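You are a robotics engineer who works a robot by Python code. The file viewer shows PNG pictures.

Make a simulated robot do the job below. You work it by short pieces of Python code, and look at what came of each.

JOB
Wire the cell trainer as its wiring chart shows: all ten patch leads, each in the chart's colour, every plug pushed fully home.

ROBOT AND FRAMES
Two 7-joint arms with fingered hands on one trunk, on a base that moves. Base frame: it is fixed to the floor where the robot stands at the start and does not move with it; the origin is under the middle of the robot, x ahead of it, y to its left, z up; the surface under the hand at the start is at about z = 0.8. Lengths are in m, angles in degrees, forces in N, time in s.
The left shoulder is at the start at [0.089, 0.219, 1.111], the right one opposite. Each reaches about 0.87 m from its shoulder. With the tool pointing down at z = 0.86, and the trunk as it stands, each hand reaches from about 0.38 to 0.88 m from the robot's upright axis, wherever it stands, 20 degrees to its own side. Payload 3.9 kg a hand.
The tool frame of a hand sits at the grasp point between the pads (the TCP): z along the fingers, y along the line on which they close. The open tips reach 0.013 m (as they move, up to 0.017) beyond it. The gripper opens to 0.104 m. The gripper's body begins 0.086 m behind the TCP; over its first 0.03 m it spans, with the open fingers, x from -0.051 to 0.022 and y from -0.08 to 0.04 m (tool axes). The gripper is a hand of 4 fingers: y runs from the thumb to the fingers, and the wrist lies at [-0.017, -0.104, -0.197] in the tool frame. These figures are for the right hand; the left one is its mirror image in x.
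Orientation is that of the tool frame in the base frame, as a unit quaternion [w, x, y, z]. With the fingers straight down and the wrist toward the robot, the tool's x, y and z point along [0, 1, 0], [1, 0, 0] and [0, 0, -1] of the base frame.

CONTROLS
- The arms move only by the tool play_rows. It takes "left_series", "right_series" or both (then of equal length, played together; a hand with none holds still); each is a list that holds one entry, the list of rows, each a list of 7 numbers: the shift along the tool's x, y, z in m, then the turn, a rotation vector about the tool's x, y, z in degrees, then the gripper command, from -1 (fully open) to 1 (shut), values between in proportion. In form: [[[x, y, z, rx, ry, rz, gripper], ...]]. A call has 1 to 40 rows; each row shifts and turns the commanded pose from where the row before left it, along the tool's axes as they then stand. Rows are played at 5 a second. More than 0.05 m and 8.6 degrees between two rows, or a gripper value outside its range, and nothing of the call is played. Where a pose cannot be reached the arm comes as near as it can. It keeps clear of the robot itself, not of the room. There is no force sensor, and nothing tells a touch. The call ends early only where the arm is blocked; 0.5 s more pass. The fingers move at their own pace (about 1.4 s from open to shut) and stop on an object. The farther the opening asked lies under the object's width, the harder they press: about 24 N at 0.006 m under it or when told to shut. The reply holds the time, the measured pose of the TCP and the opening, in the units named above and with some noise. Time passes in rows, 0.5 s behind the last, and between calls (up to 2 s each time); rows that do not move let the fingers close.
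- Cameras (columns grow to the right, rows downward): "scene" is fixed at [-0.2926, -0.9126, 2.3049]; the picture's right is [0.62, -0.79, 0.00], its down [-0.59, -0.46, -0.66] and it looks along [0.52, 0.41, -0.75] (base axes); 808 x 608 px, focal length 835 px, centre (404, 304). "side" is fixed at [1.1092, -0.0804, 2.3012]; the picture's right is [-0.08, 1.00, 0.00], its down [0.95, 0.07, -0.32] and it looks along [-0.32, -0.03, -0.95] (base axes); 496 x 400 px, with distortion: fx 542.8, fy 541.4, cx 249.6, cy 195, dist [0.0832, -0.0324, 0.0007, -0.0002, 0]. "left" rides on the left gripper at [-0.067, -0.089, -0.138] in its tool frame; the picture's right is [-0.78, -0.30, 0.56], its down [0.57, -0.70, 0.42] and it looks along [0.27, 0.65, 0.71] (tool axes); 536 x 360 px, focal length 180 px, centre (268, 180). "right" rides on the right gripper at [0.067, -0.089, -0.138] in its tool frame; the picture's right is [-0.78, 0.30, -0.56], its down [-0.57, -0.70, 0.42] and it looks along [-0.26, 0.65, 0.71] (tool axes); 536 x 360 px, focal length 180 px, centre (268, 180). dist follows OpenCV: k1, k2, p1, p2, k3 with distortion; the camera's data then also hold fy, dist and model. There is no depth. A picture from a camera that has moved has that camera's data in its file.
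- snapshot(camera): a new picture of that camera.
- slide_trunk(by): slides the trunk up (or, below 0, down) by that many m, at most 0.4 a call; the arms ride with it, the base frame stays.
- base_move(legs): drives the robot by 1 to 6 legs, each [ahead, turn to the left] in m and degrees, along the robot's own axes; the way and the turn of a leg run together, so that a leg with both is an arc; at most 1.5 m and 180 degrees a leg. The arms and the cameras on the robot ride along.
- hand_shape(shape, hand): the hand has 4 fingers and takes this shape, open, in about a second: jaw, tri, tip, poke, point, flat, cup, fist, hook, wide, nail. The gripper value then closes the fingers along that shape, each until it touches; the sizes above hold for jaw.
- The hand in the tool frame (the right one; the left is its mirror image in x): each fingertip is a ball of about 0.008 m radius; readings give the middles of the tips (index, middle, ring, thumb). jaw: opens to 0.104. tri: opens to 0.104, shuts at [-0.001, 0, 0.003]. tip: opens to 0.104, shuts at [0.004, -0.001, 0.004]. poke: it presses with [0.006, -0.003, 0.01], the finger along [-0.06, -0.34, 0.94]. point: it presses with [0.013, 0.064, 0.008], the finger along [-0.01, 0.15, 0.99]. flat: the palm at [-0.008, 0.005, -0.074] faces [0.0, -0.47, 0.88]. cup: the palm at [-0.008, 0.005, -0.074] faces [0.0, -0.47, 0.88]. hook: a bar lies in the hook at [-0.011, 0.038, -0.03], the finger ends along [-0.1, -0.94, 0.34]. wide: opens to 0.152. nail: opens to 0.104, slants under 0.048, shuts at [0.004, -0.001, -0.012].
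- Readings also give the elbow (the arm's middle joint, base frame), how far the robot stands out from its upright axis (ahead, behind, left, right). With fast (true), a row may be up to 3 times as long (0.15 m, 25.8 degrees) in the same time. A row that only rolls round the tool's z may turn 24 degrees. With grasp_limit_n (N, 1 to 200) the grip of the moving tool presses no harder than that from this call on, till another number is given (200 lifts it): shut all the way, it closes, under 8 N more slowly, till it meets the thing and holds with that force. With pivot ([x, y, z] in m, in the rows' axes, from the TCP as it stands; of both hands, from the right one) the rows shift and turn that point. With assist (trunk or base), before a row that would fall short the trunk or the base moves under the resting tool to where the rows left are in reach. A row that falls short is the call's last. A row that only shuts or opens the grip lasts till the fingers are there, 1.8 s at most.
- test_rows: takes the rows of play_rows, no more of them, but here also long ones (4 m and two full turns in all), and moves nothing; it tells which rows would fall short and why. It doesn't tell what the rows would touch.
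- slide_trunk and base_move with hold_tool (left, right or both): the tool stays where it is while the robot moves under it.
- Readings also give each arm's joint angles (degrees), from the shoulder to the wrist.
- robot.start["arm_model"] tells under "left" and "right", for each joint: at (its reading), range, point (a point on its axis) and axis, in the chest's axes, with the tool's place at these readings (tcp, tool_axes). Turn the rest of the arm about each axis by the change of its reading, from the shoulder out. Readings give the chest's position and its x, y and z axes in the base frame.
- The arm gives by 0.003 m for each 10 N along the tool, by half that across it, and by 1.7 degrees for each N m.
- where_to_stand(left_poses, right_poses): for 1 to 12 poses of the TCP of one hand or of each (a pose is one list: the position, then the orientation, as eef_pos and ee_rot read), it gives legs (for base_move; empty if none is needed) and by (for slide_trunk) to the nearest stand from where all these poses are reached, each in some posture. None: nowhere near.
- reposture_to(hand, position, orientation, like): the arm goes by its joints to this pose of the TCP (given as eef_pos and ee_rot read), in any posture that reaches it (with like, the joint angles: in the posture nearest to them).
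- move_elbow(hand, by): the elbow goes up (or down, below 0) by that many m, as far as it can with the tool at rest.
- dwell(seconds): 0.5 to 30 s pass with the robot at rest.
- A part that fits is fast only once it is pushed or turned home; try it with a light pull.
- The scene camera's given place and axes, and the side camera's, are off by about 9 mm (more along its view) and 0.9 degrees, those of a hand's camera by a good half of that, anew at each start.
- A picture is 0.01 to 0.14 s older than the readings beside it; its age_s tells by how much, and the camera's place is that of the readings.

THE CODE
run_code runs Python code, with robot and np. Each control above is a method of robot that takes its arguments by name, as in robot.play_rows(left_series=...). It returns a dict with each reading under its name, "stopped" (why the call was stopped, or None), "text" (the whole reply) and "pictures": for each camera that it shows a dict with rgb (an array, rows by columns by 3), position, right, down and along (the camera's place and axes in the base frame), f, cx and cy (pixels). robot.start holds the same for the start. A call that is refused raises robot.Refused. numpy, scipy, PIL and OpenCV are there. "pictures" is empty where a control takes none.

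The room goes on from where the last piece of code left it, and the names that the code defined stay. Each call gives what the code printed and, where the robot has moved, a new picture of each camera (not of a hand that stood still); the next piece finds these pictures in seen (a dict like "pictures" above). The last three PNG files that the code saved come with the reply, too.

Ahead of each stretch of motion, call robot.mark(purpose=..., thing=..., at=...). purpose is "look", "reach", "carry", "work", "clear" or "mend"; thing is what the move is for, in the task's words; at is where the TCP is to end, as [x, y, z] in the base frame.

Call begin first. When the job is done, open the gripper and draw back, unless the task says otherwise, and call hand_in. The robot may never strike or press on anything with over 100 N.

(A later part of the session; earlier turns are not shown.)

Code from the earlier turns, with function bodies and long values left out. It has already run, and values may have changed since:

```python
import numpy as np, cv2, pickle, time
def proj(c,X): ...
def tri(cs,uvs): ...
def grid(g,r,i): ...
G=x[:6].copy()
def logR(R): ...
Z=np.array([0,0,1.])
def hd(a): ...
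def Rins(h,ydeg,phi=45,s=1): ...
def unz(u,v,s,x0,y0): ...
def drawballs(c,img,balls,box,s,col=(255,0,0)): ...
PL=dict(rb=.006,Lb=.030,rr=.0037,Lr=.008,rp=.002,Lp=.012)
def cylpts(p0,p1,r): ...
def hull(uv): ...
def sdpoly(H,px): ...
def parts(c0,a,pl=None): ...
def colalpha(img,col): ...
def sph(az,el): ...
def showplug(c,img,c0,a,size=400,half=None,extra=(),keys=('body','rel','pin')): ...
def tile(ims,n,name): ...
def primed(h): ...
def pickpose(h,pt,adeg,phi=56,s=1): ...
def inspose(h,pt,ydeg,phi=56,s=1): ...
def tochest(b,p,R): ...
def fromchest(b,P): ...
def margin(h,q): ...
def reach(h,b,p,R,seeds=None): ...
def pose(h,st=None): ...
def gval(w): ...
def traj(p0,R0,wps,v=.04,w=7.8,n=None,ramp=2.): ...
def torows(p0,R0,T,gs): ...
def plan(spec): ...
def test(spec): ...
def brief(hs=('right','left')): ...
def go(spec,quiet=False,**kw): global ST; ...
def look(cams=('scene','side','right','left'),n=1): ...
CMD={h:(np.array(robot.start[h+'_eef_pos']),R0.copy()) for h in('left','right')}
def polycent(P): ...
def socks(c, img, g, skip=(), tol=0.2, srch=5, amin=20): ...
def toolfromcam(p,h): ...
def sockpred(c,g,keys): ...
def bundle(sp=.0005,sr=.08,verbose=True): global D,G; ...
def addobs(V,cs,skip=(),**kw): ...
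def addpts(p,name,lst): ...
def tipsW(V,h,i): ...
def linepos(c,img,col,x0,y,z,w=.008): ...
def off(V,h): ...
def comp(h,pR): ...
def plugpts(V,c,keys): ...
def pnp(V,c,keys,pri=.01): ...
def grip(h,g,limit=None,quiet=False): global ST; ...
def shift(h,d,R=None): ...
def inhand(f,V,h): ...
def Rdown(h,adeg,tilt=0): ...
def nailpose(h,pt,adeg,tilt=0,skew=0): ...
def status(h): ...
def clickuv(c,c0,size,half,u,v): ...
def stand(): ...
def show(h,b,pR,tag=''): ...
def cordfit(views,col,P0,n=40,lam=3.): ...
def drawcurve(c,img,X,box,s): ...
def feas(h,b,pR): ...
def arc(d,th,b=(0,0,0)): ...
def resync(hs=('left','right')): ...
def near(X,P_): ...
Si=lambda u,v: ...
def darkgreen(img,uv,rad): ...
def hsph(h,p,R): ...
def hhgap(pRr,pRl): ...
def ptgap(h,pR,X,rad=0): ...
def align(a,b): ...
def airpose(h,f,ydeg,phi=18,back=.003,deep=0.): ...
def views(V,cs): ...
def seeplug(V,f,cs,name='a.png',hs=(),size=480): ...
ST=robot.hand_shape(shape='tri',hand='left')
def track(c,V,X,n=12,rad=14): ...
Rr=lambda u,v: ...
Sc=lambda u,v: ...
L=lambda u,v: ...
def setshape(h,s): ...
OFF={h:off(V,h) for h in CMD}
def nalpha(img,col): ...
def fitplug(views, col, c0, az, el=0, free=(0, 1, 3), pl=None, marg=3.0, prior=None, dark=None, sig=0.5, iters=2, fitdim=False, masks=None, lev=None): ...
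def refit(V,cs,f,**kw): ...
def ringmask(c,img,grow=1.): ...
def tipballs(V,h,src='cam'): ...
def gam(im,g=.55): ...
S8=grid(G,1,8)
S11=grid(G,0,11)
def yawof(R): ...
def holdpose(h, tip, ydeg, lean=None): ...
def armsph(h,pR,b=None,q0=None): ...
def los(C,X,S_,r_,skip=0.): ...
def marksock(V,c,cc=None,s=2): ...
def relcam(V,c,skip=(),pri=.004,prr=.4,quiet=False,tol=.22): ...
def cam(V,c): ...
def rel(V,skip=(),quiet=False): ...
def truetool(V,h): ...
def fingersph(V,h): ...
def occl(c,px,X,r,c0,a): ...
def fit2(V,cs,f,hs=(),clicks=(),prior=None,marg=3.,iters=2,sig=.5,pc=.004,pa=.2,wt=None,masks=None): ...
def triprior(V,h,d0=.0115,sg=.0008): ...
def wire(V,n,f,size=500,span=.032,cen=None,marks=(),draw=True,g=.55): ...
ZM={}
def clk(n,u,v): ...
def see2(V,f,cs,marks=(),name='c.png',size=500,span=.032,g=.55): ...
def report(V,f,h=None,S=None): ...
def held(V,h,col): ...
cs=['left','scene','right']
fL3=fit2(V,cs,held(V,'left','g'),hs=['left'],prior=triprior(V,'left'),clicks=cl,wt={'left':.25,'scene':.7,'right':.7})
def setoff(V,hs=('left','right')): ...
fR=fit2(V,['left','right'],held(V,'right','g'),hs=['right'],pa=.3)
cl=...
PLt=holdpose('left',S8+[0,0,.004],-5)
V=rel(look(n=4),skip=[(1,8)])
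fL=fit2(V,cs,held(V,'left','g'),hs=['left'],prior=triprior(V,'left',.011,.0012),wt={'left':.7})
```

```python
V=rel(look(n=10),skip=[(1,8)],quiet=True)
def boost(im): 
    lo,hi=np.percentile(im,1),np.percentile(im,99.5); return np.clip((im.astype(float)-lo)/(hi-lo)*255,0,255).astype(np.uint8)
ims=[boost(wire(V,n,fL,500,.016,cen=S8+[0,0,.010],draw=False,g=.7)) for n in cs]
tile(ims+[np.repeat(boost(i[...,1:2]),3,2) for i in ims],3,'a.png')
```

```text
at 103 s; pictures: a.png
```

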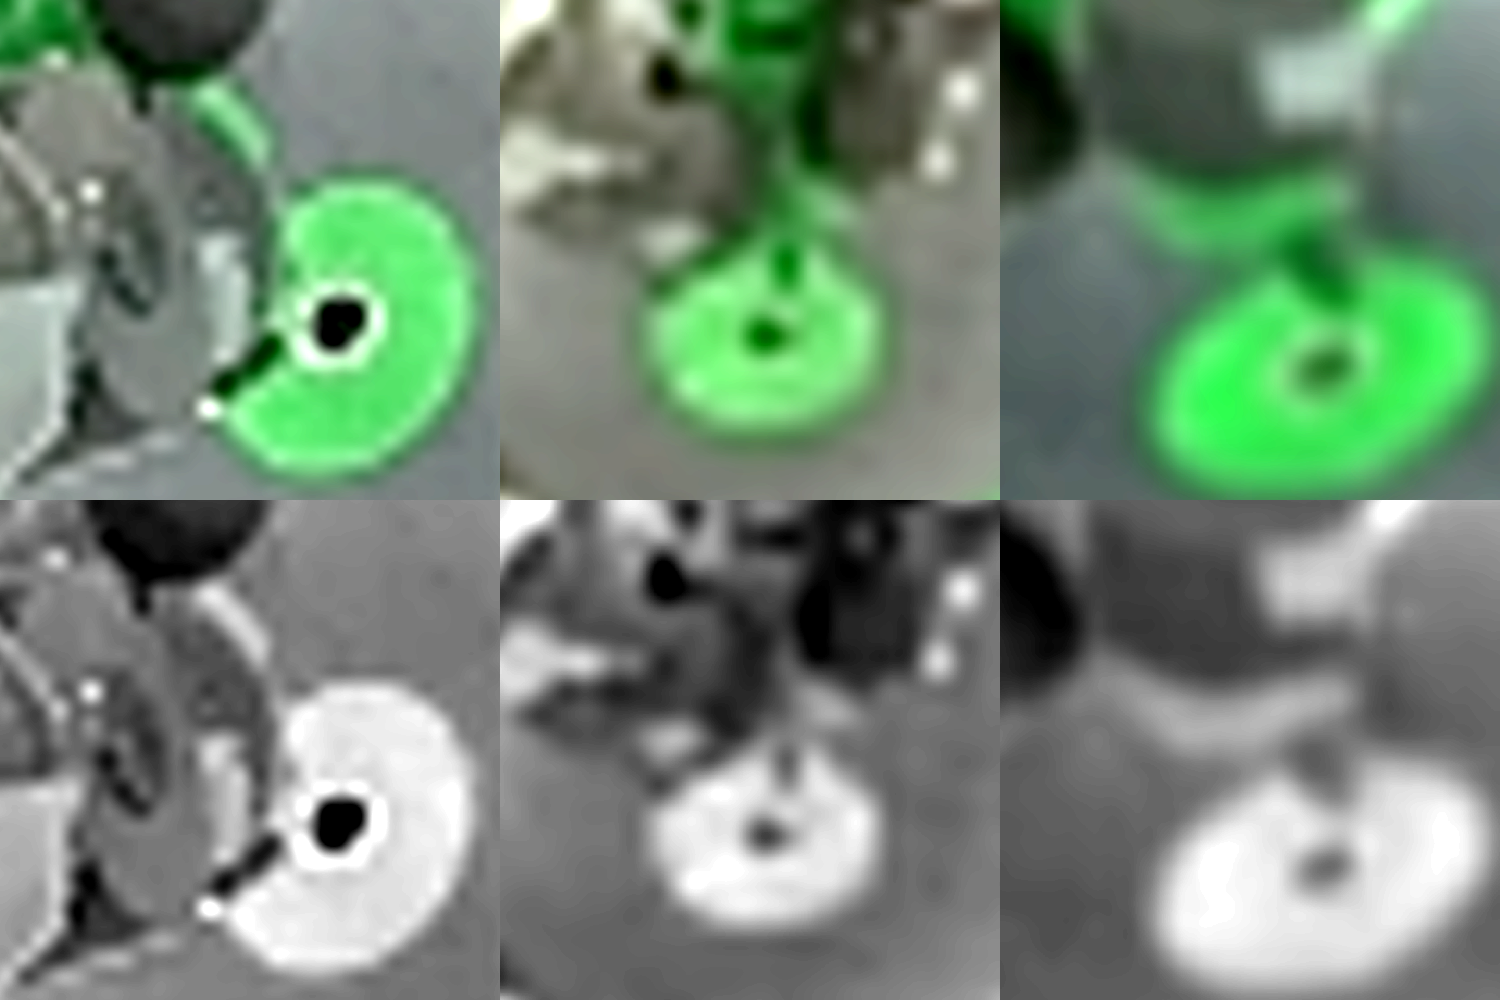

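```python
uvs=[clk('left',278,270),clk('scene',288,280),clk('right',334,295)]
X,e=tri([cam(V,n) for n in cs],uvs); print((X-S8)*1e3,e)
for i,j in((0,2),(0,1),(1,2)):
    X2,e=tri([cam(V,cs[i]),cam(V,cs[j])],[uvs[i],uvs[j]]); print(cs[i],cs[j],(X2-S8)*1e3,e)
print((fL['c']-X)*1e3,np.linalg.norm(fL['c']-X))
for n in cs: print(n,proj(cam(V,n),S8)*ZM[n][0,0]+ZM[n][:,2])
```

```text
[2.4436 0.8323 5.1647] [array([ 0.01, -0.15]), array([-0.41, -0.1 ]), array([0.04, 0.15])]
left right [2.4016 0.9919 5.1319] [array([-0.08, -0.03]), array([-0.01,  0.11])]
left scene [5.2276 2.2184 0.8813] [array([0.01, 0.  ]), array([ 0.  , -0.02])]
scene right [ 2.5078 -0.2412  6.289 ] [array([-0.04, -0.19]), array([-0.01,  0.12])]
[-1.2181 -1.8562 26.9424] 0.027033672461447007
left [340.3546 321.2889]
scene [269.0079 336.1417]
right [327.7001 372.0183]
at 103 s; pictures: none, as the robot has not moved
```

```python
def arm(V,h,tag=''):
    p,R=truetool(V,h); print(tag,h,'true',p,'minus cmd mm',((p-CMD[h][0])*1e3).round(2),'deg',np.degrees(logR(R@CMD[h][1].T)).round(2),'tips',(np.array(ST[h+'_fingertips'])[[0,1,3]]*1e3).round(1).tolist())
    return p
p0=arm(V,'left')
robot.mark(purpose='work',thing='green plug into TRACK',at=[float(x) for x in p0+[-.0014,-.0003,-.018]])
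go({'left':dict(wps=[shift('left',[-.0014,-.0003,-.002]),shift('left',[-.0014,-.0003,-.008])],v=.002,ramp=1)})
V=rel(look(n=6),skip=[(1,8)]); p1=arm(V,'left'); print((p1-p0)*1e3)
ims=[boost(wire(V,n,fL,500,.022,cen=S8+[0,0,.012],draw=False,g=.7,marks=[S8])) for n in cs]
tile([boost(wire(V,n,fL,500,.022,cen=S8+[0,0,.012],draw=False,g=.7)) for n in cs]+ims,3,'a.png')
```

```text
left true [ 0.5104 -0.1598  0.8908] minus cmd mm [ 0.44  0.19 -0.83] deg [-0.05 -0.26  0.04] tips [[-6.7, 4.7, 4.5], [10.4, 8.1, 4.1], [0.0, -10.2, 2.6]]
5 rows
left pos [ 0.5071 -0.1596  0.8854] err mm [-1.5  0.7  1.7] deg [ 0.3   0.19 -0.08] w 0.0 q [55.7, 26.0, -85.5, 109.1, 11.1, -86.6, 105.2] el [0.41 0.24 1.09]
   tips [[-0.0067, 0.0047, 0.0045], [0.0104, 0.0081, 0.0041], [0.0296, -0.0038, -0.0646], [0.0013, -0.0109, 0.0037]]
clock 104.4 chest [0.0363, 0.0032, 1.2272] base [0.0385, 0.0021, -8.2]
left n 13 dt [-1.43 -0.13  0.48] dr [-0.01 -0.   -0.  ] sd [0.16 0.15 0.19] rms 0.98
right n 8 dt [ 2.53 -0.63  0.86] dr [0.03 0.01 0.13] sd [0.3  0.23 0.3 ] rms 1.91
 left true [ 0.508  -0.1604  0.8845] minus cmd mm [-0.64 -0.13  0.82] deg [ 0.26  0.18 -0.05] tips [[-6.7, 4.7, 4.5], [10.4, 8.1, 4.1], [1.3, -10.9, 3.7]]
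[-2.4805 -0.6121 -6.3508]
at 104 s; pictures: scene, left, side, a.png
```

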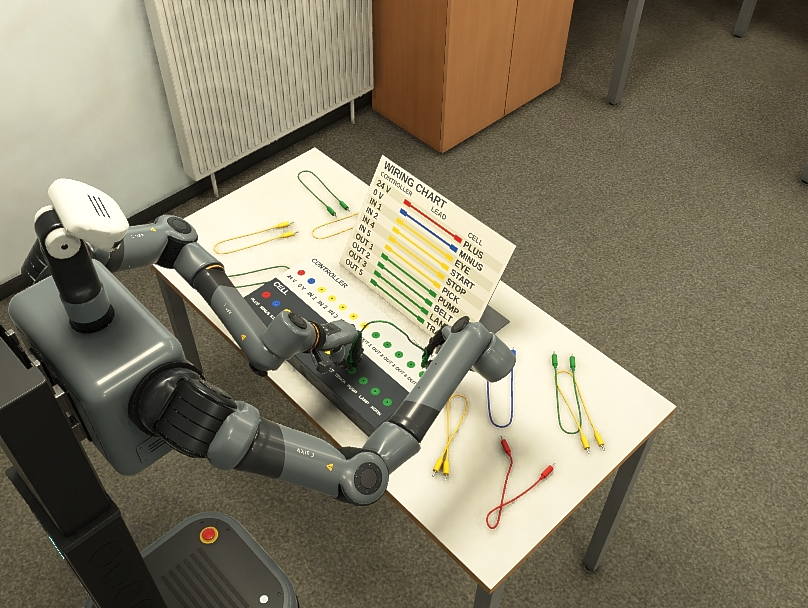

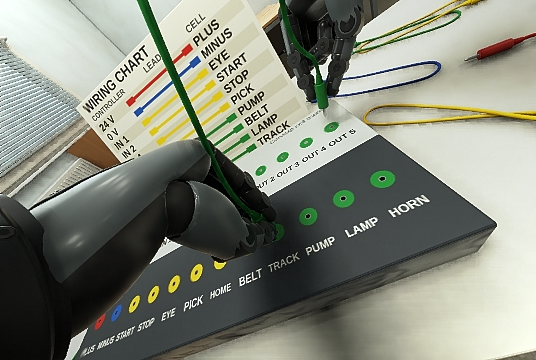

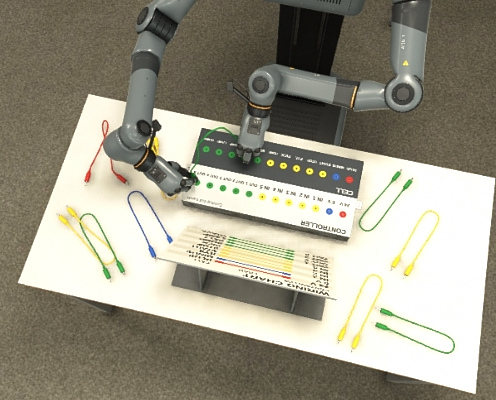

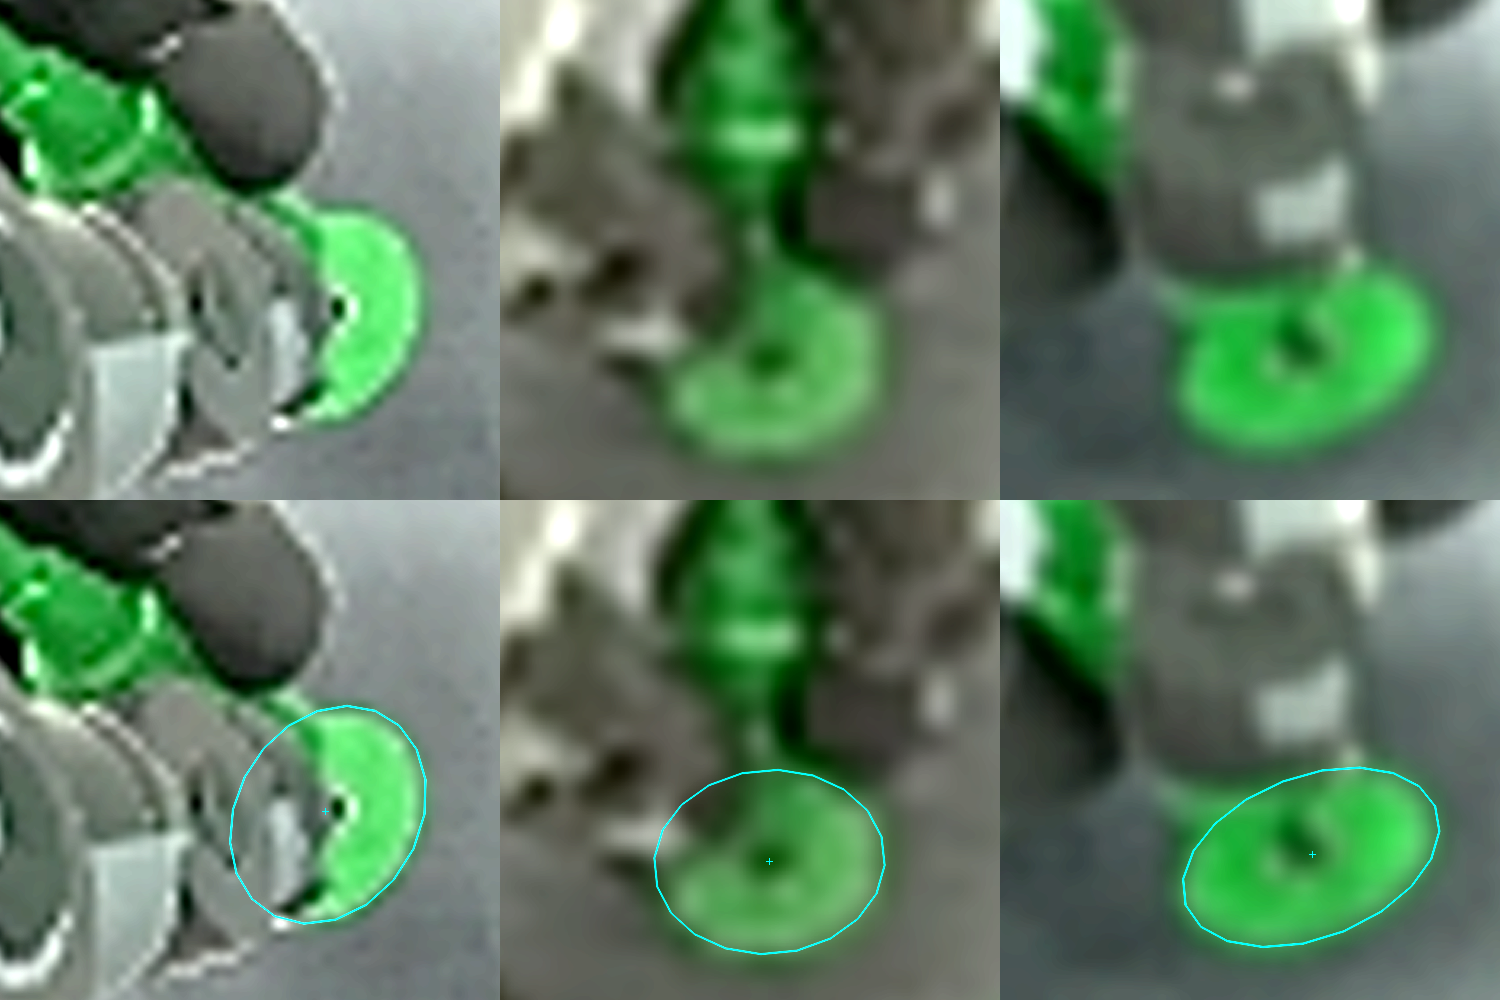

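```python
V=rel(look(n=12),skip=[(1,8)],quiet=True)
ims=[boost(wire(V,n,fL,500,.012,cen=S8+[0,0,.002],draw=False,g=.8)) for n in cs]
for n in cs: print(n,proj(cam(V,n),S8)*ZM[n][0,0]+ZM[n][:,2],'x',(proj(cam(V,n),S8+[.001,0,0])-proj(cam(V,n),S8))*ZM[n][0,0],'y',(proj(cam(V,n),S8+[0,.001,0])-proj(cam(V,n),S8))*ZM[n][0,0],'z',(proj(cam(V,n),S8+[0,0,.001])-proj(cam(V,n),S8))*ZM[n][0,0])
S9=grid(G,1,9)
ims2=[boost(wire(V,n,fL,500,.012,cen=S9+[0,0,.002],draw=False,g=.8)) for n in cs]
tile(ims+ims2,3,'a.png')
fL=fit2(V,cs,held(V,'left','g'),hs=['left'],prior=triprior(V,'left',.011,.0012),wt={'left':.7})
report(V,fL,None,S8); see2(V,fL,cs,[S8],span=.028)
```

```text
left [303.7925 299.1601] x [ -7.3799 -16.998 ] y [-17.184   11.8311] z [-10.418   -8.0504]
scene [269.0079 286.1417] x [ 7.4597 -7.2371] y [-8.8104 -5.7046] z [-0.4398 -6.9951]
right [300.0716 292.1445] x [19.9139 -7.8911] y [ -4.8941 -11.9553] z [ -7.0043 -11.3514]
c [ 0.5101 -0.1602  0.8806] lean(deg x,y) [-2.3 -3.8] sd [0.61 0.9  0.44] rms 0.15
   tip-socket mm [-2.91 -3.57  0.5 ]
at 104 s; pictures: a.png, c.png
```

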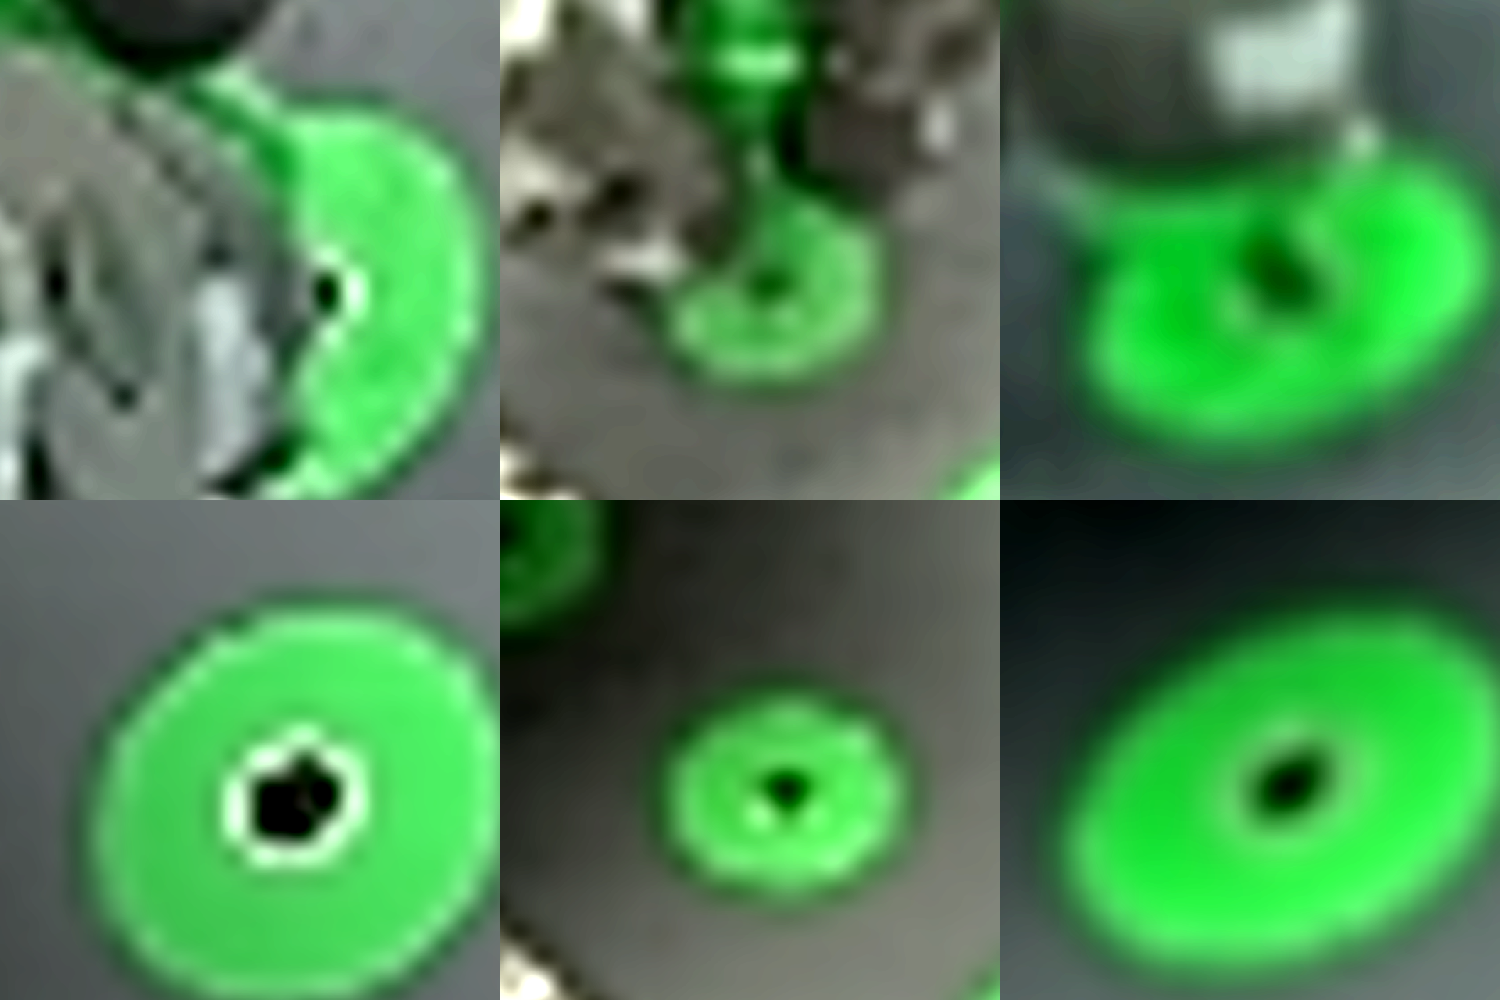

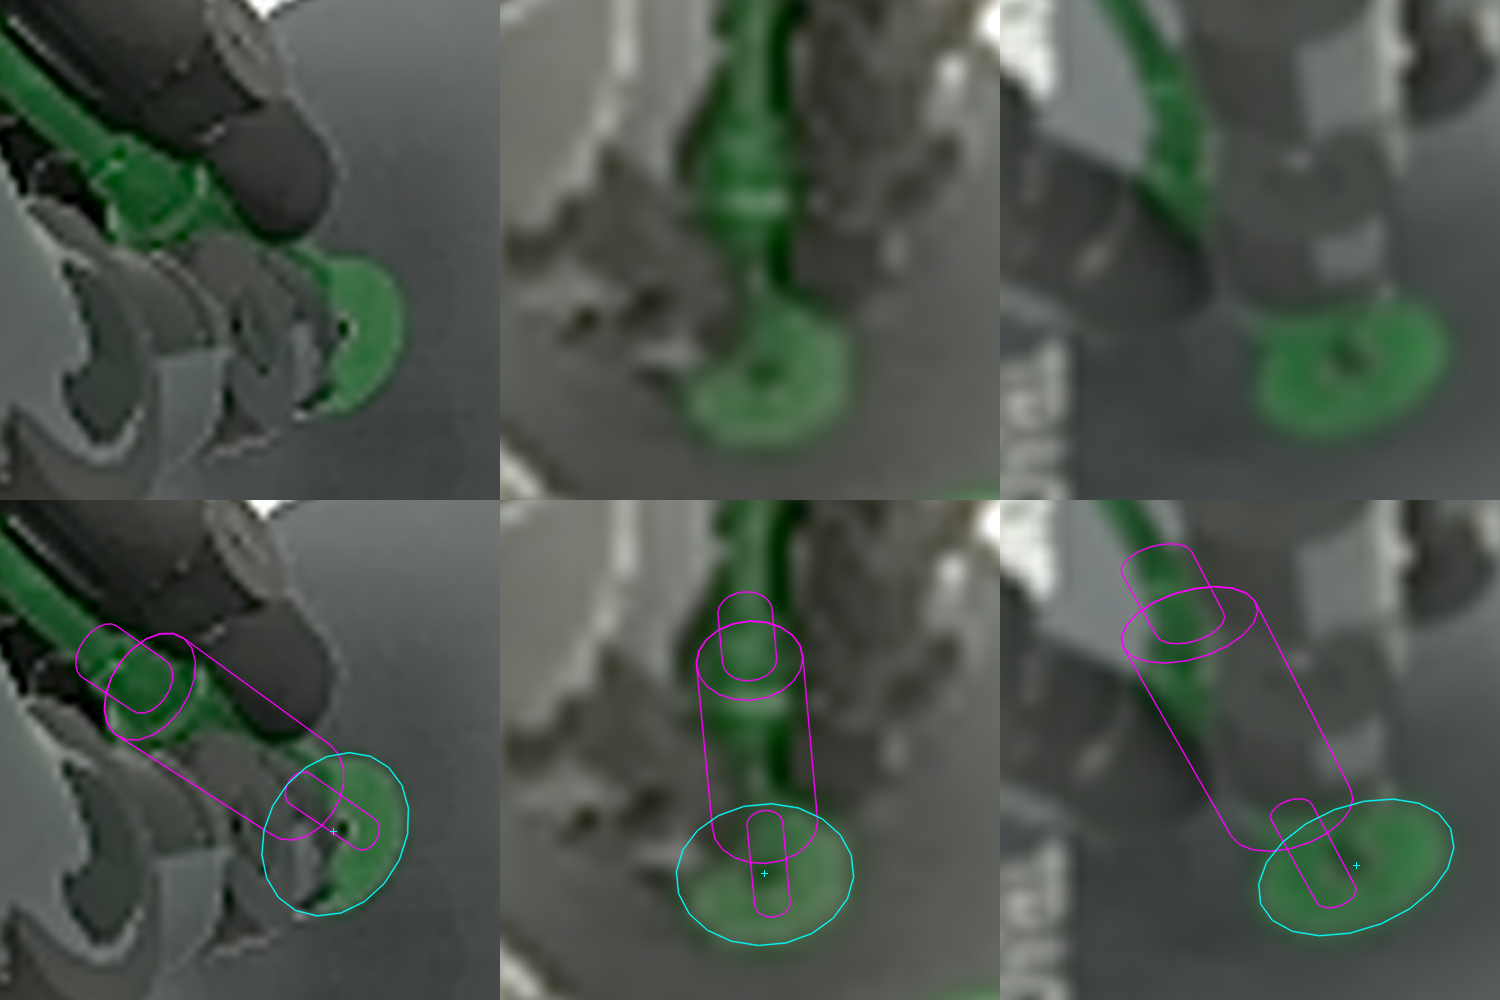

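```python
Va=V
go({'left':dict(wps=[shift('left',[.0005,0,-.004])],v=.002,ramp=1)})
V=rel(look(n=6),skip=[(1,8)],quiet=True); p2=arm(V,'left'); print((p2-p1)*1e3)
def own(V,h,size=500,g=.6):
    x0,y0=(236,190) if h=='left' else (240,190)
    return cv2.resize(gam(V[h]['rgbf'],g)[y0:y0+64,x0:x0+64],(size,size),interpolation=cv2.INTER_CUBIC)
def row3(V,S,h,span=.022,size=500):
    o='right' if h=='left' else 'left'
    return [own(V,h,size)]+[boost(wire(V,n,dict(c=S,a=-Z),size,span,cen=S+[0,0,.012],draw=False,g=.7)) for n in ('scene',o)]
tile(row3(Va,S8,'left')+row3(V,S8,'left'),3,'a.png')
```

```text
3 rows
left pos [ 0.5076 -0.1595  0.8795] err mm [-1.5  0.8 -0.2] deg [0.21 0.12 0.01] w 0.0003 q [55.4, 25.9, -85.8, 108.4, 10.6, -86.0, 105.4] el [0.4  0.23 1.08]
   tips [[-0.0067, 0.0047, 0.0045], [0.0104, 0.0081, 0.0041], [0.0296, -0.0038, -0.0646], [0.0014, -0.0105, 0.0026]]
clock 105.4 chest [0.0361, 0.0033, 1.2272] base [0.0385, 0.0021, -8.2]
 left true [ 0.5085 -0.1602  0.8796] minus cmd mm [-0.57  0.1  -0.02] deg [0.27 0.03 0.  ] tips [[-6.7, 4.7, 4.5], [10.4, 8.1, 4.1], [1.4, -10.5, 2.6]]
[ 0.57    0.2214 -4.8409]
at 105 s; pictures: scene, left, side, a.png
```

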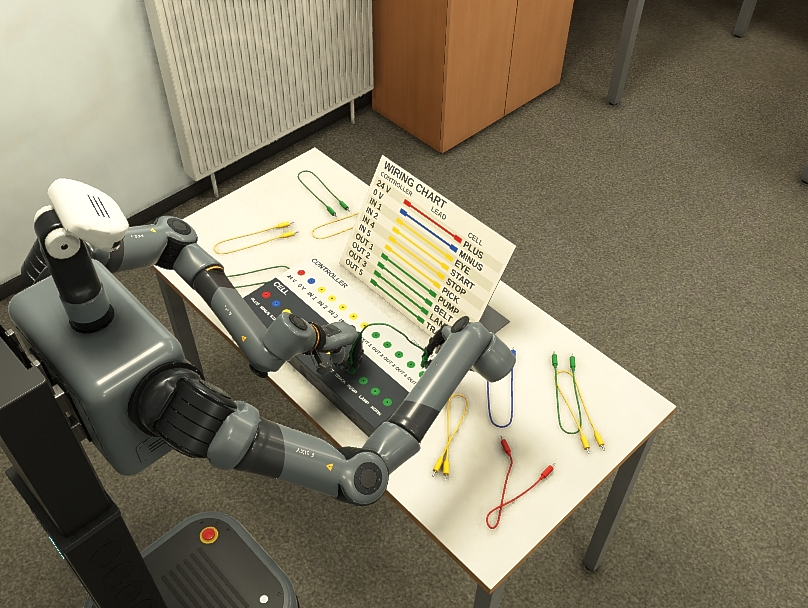

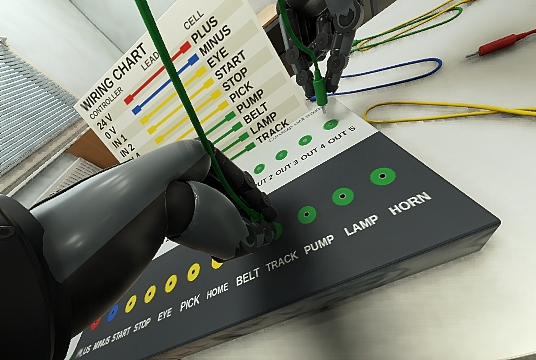

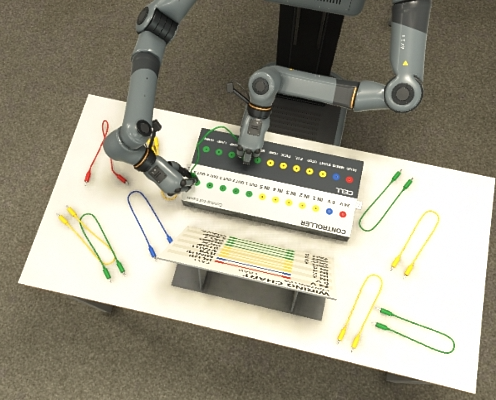

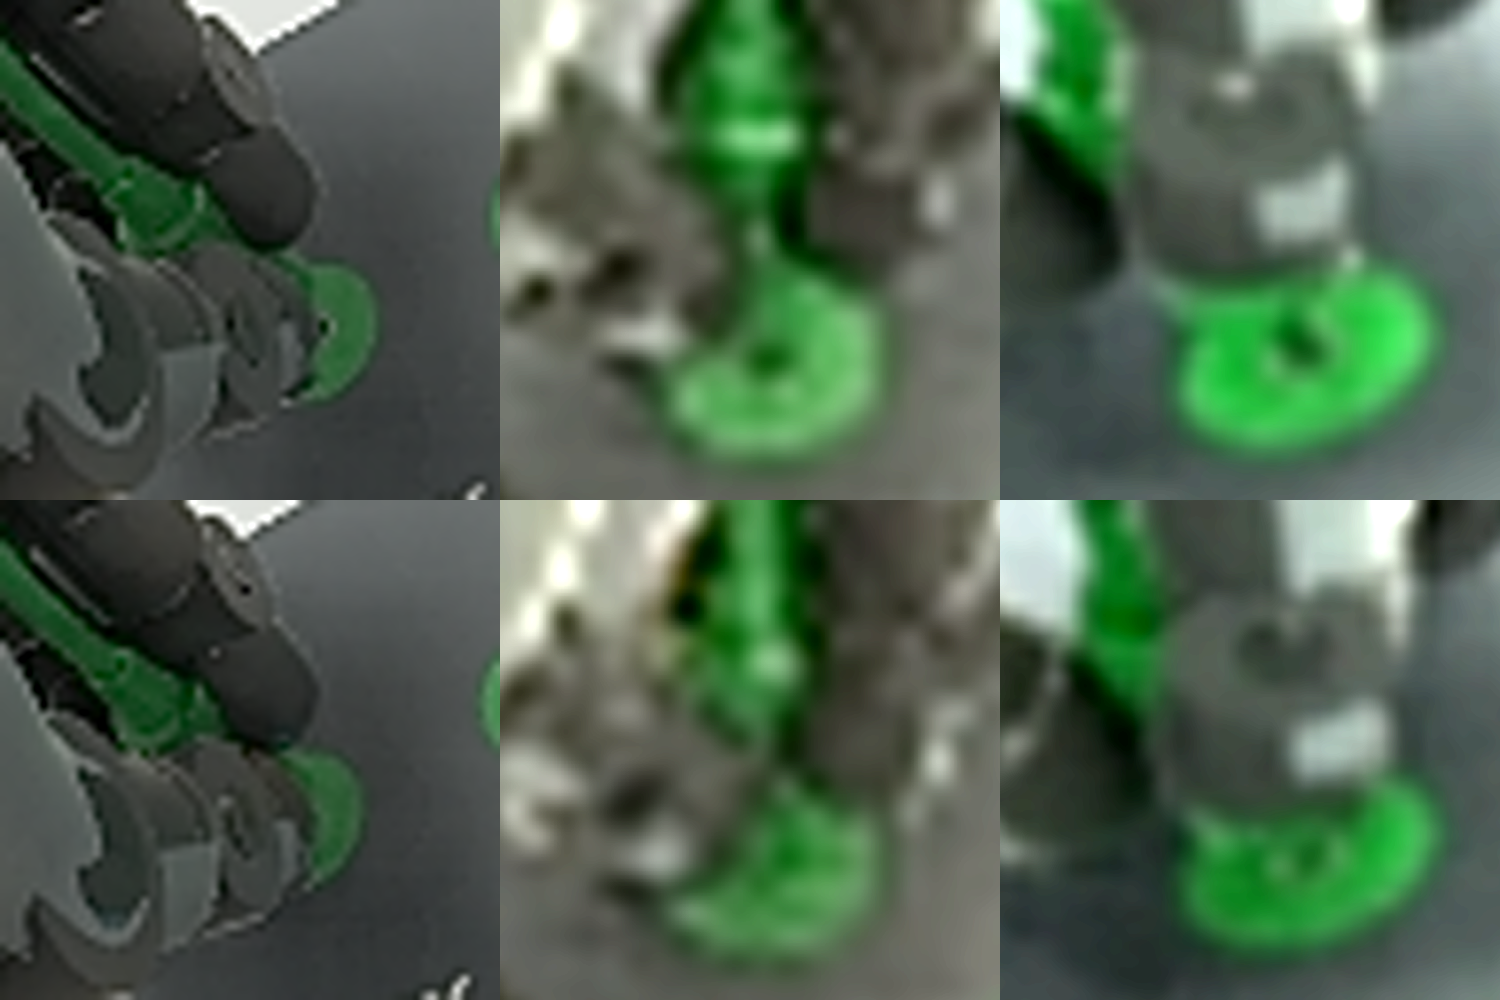

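```python
Va=V
go({'left':dict(wps=[shift('left',[.0005,0,-.010])],v=.003,ramp=1)})
V=rel(look(n=6),skip=[(1,8)],quiet=True); p3=arm(V,'left'); print((p3-p2)*1e3)
tile(row3(Va,S8,'left')+row3(V,S8,'left'),3,'a.png')
home=dict(c=S8+[0,0,PL['Lb']/2],a=-Z,col='g'); see2(V,home,cs,[S8],span=.028)
```

```text
4 rows
left pos [ 0.5075 -0.1599  0.8738] err mm [-2.1  0.4  4.1] deg [ 0.13 -0.14 -0.23] w 0.0004 q [54.8, 25.8, -86.3, 107.8, 9.7, -85.2, 105.7] el [0.4  0.24 1.08]
   tips [[-0.0067, 0.0047, 0.0045], [0.0104, 0.0081, 0.0041], [0.0296, -0.0038, -0.0646], [0.0003, -0.0102, 0.0016]]
clock 106.6 chest [0.0352, 0.0025, 1.2273] base [0.0385, 0.0021, -8.2]
 left true [ 0.5083 -0.1596  0.8732] minus cmd mm [-1.29  0.63  3.49] deg [ 0.22 -0.14 -0.17] tips [[-6.7, 4.7, 4.5], [10.4, 8.1, 4.1], [0.3, -10.2, 1.6]]
[-0.2245  0.5358 -6.4901]
at 107 s; pictures: scene, left, side, a.png, c.png
```

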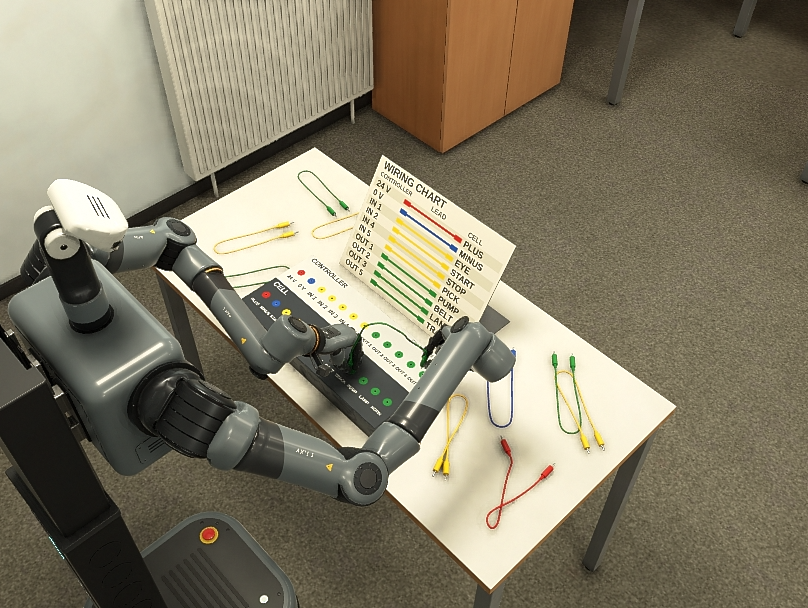

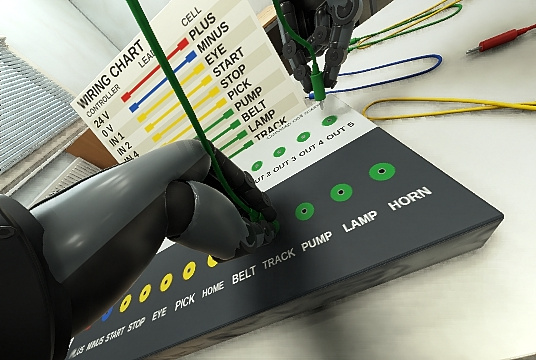

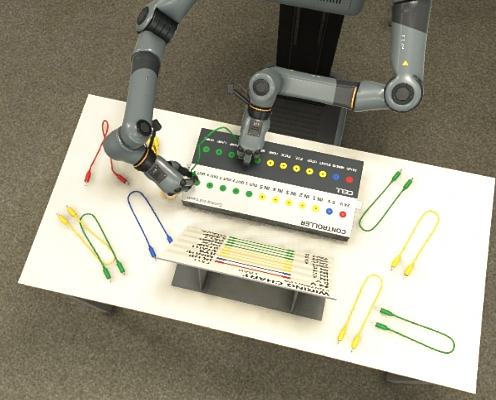

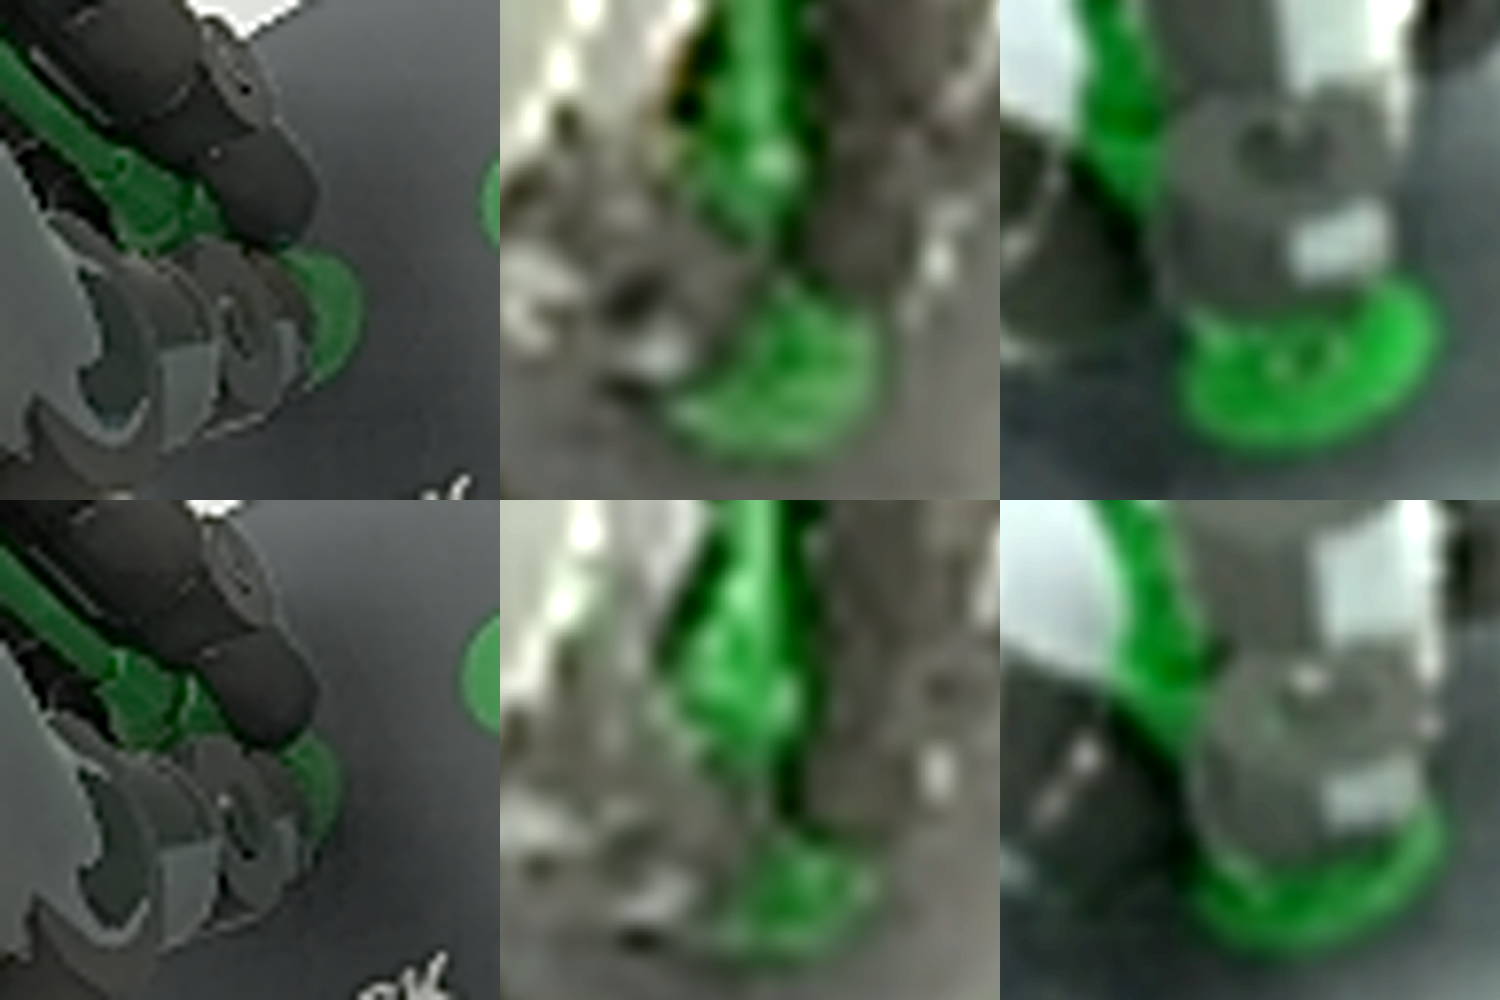

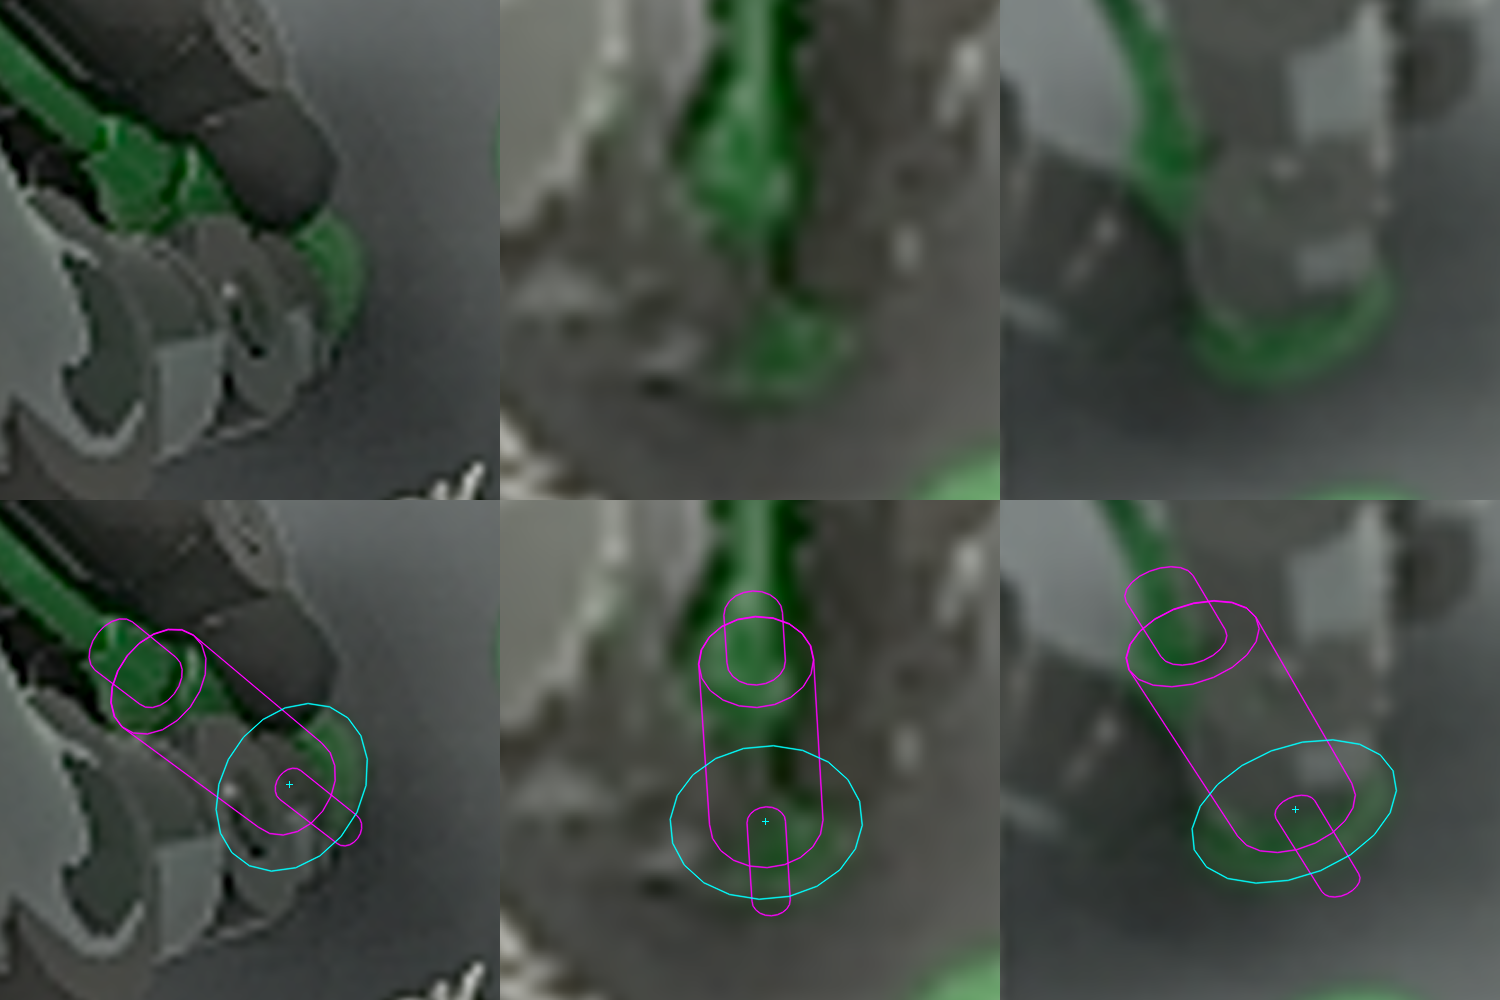

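```python
Va=V
go({'left':dict(wps=[shift('left',[.0005,0,-.003])],v=.003,ramp=1)})
V=rel(look(n=6),skip=[(1,8)],quiet=True); p4=arm(V,'left'); print((p4-p3)*1e3)
tile([wire(X,n,home,500,.02,cen=S8+[0,0,.022],g=.45,draw=d) for X,d in((Va,False),(V,False)) for n in cs],3,'a.png')
```

```text
2 rows
left pos [ 0.5077 -0.16    0.8733] err mm [-2.4  0.3  6.6] deg [ 0.13 -0.14 -0.23] w 0.0005 q [54.7, 25.8, -86.4, 107.5, 9.6, -84.9, 105.6] el [0.4  0.24 1.08]
   tips [[-0.0074, 0.004, 0.0031], [0.0104, 0.0081, 0.0041], [0.0296, -0.0038, -0.0646], [0.0003, -0.0102, 0.0016]]
clock 107.4 chest [0.0354, 0.0031, 1.2254] base [0.0385, 0.0021, -8.2]
 left true [ 0.5085 -0.1599  0.8728] minus cmd mm [-1.58  0.41  6.12] deg [ 0.18 -0.21 -0.2 ] tips [[-7.4, 4.0, 3.1], [10.4, 8.1, 4.1], [0.3, -10.2, 1.6]]
[ 0.2118 -0.2196 -0.3653]
at 107 s; pictures: scene, side, a.png
```

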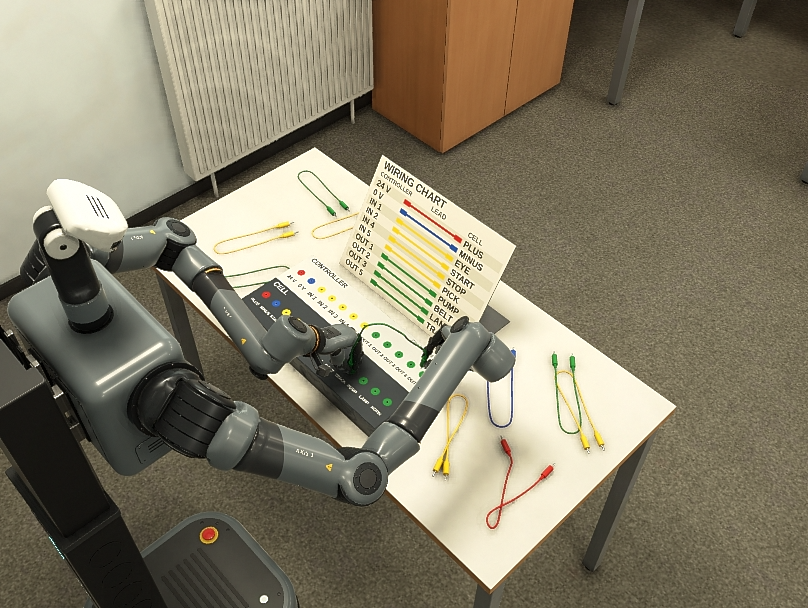

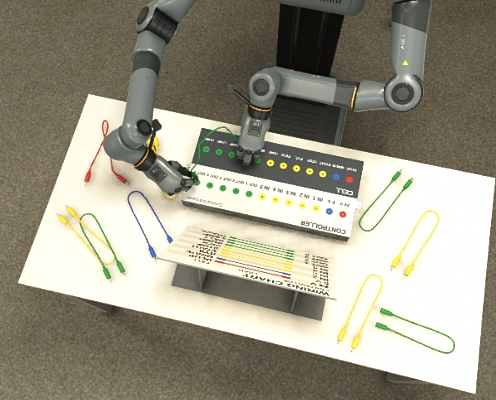

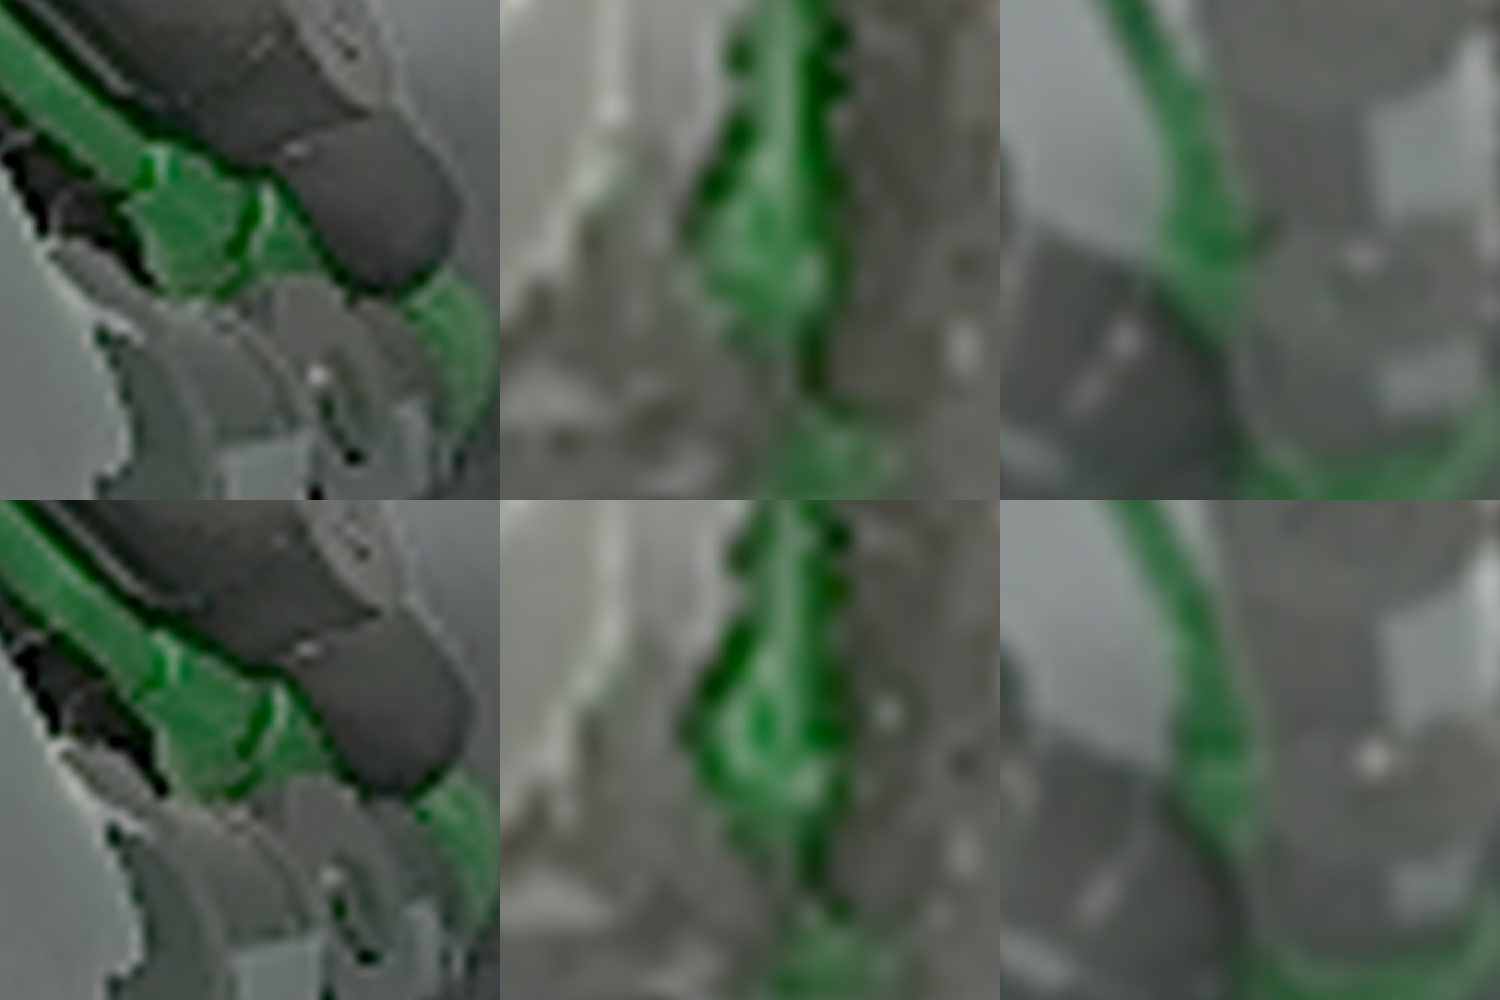

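```python
Va=V
robot.mark(purpose='work',thing='light pull on the green plug in TRACK',at=[float(x) for x in p4+[0,0,.001]])
go({'left':dict(wps=[shift('left',[-.001,0,.0095])],v=.004,ramp=1)})
V=rel(look(n=6),skip=[(1,8)],quiet=True); p5=arm(V,'left'); print((p5-p4)*1e3)
tile([wire(X,n,home,500,.02,cen=S8+[0,0,.022],g=.45,draw=d) for X,d in((Va,False),(V,False)) for n in cs],3,'a.png')
```

```text
3 rows
left pos [ 0.5088 -0.159   0.875 ] err mm [-0.3  1.3 -1.2] deg [0.22 0.44 0.07] w 0.0001 q [54.7, 25.8, -85.9, 108.2, 10.1, -85.7, 105.2] el [0.4  0.24 1.08]
   tips [[-0.007, 0.0047, 0.0046], [0.0107, 0.0067, 0.0037], [0.0296, -0.0038, -0.0646], [0.0019, -0.0109, 0.0029]]
clock 109.2 chest [0.039, 0.001, 1.2266] base [0.0385, 0.0021, -8.2]
 left true [ 0.5085 -0.1596  0.8748] minus cmd mm [-0.62  0.62 -1.39] deg [0.3  0.35 0.06] tips [[-7.0, 4.7, 4.6], [10.7, 6.7, 3.7], [1.9, -10.9, 2.9]]
[-0.0408  0.2041  1.9894]
at 109 s; pictures: scene, side, a.png
```

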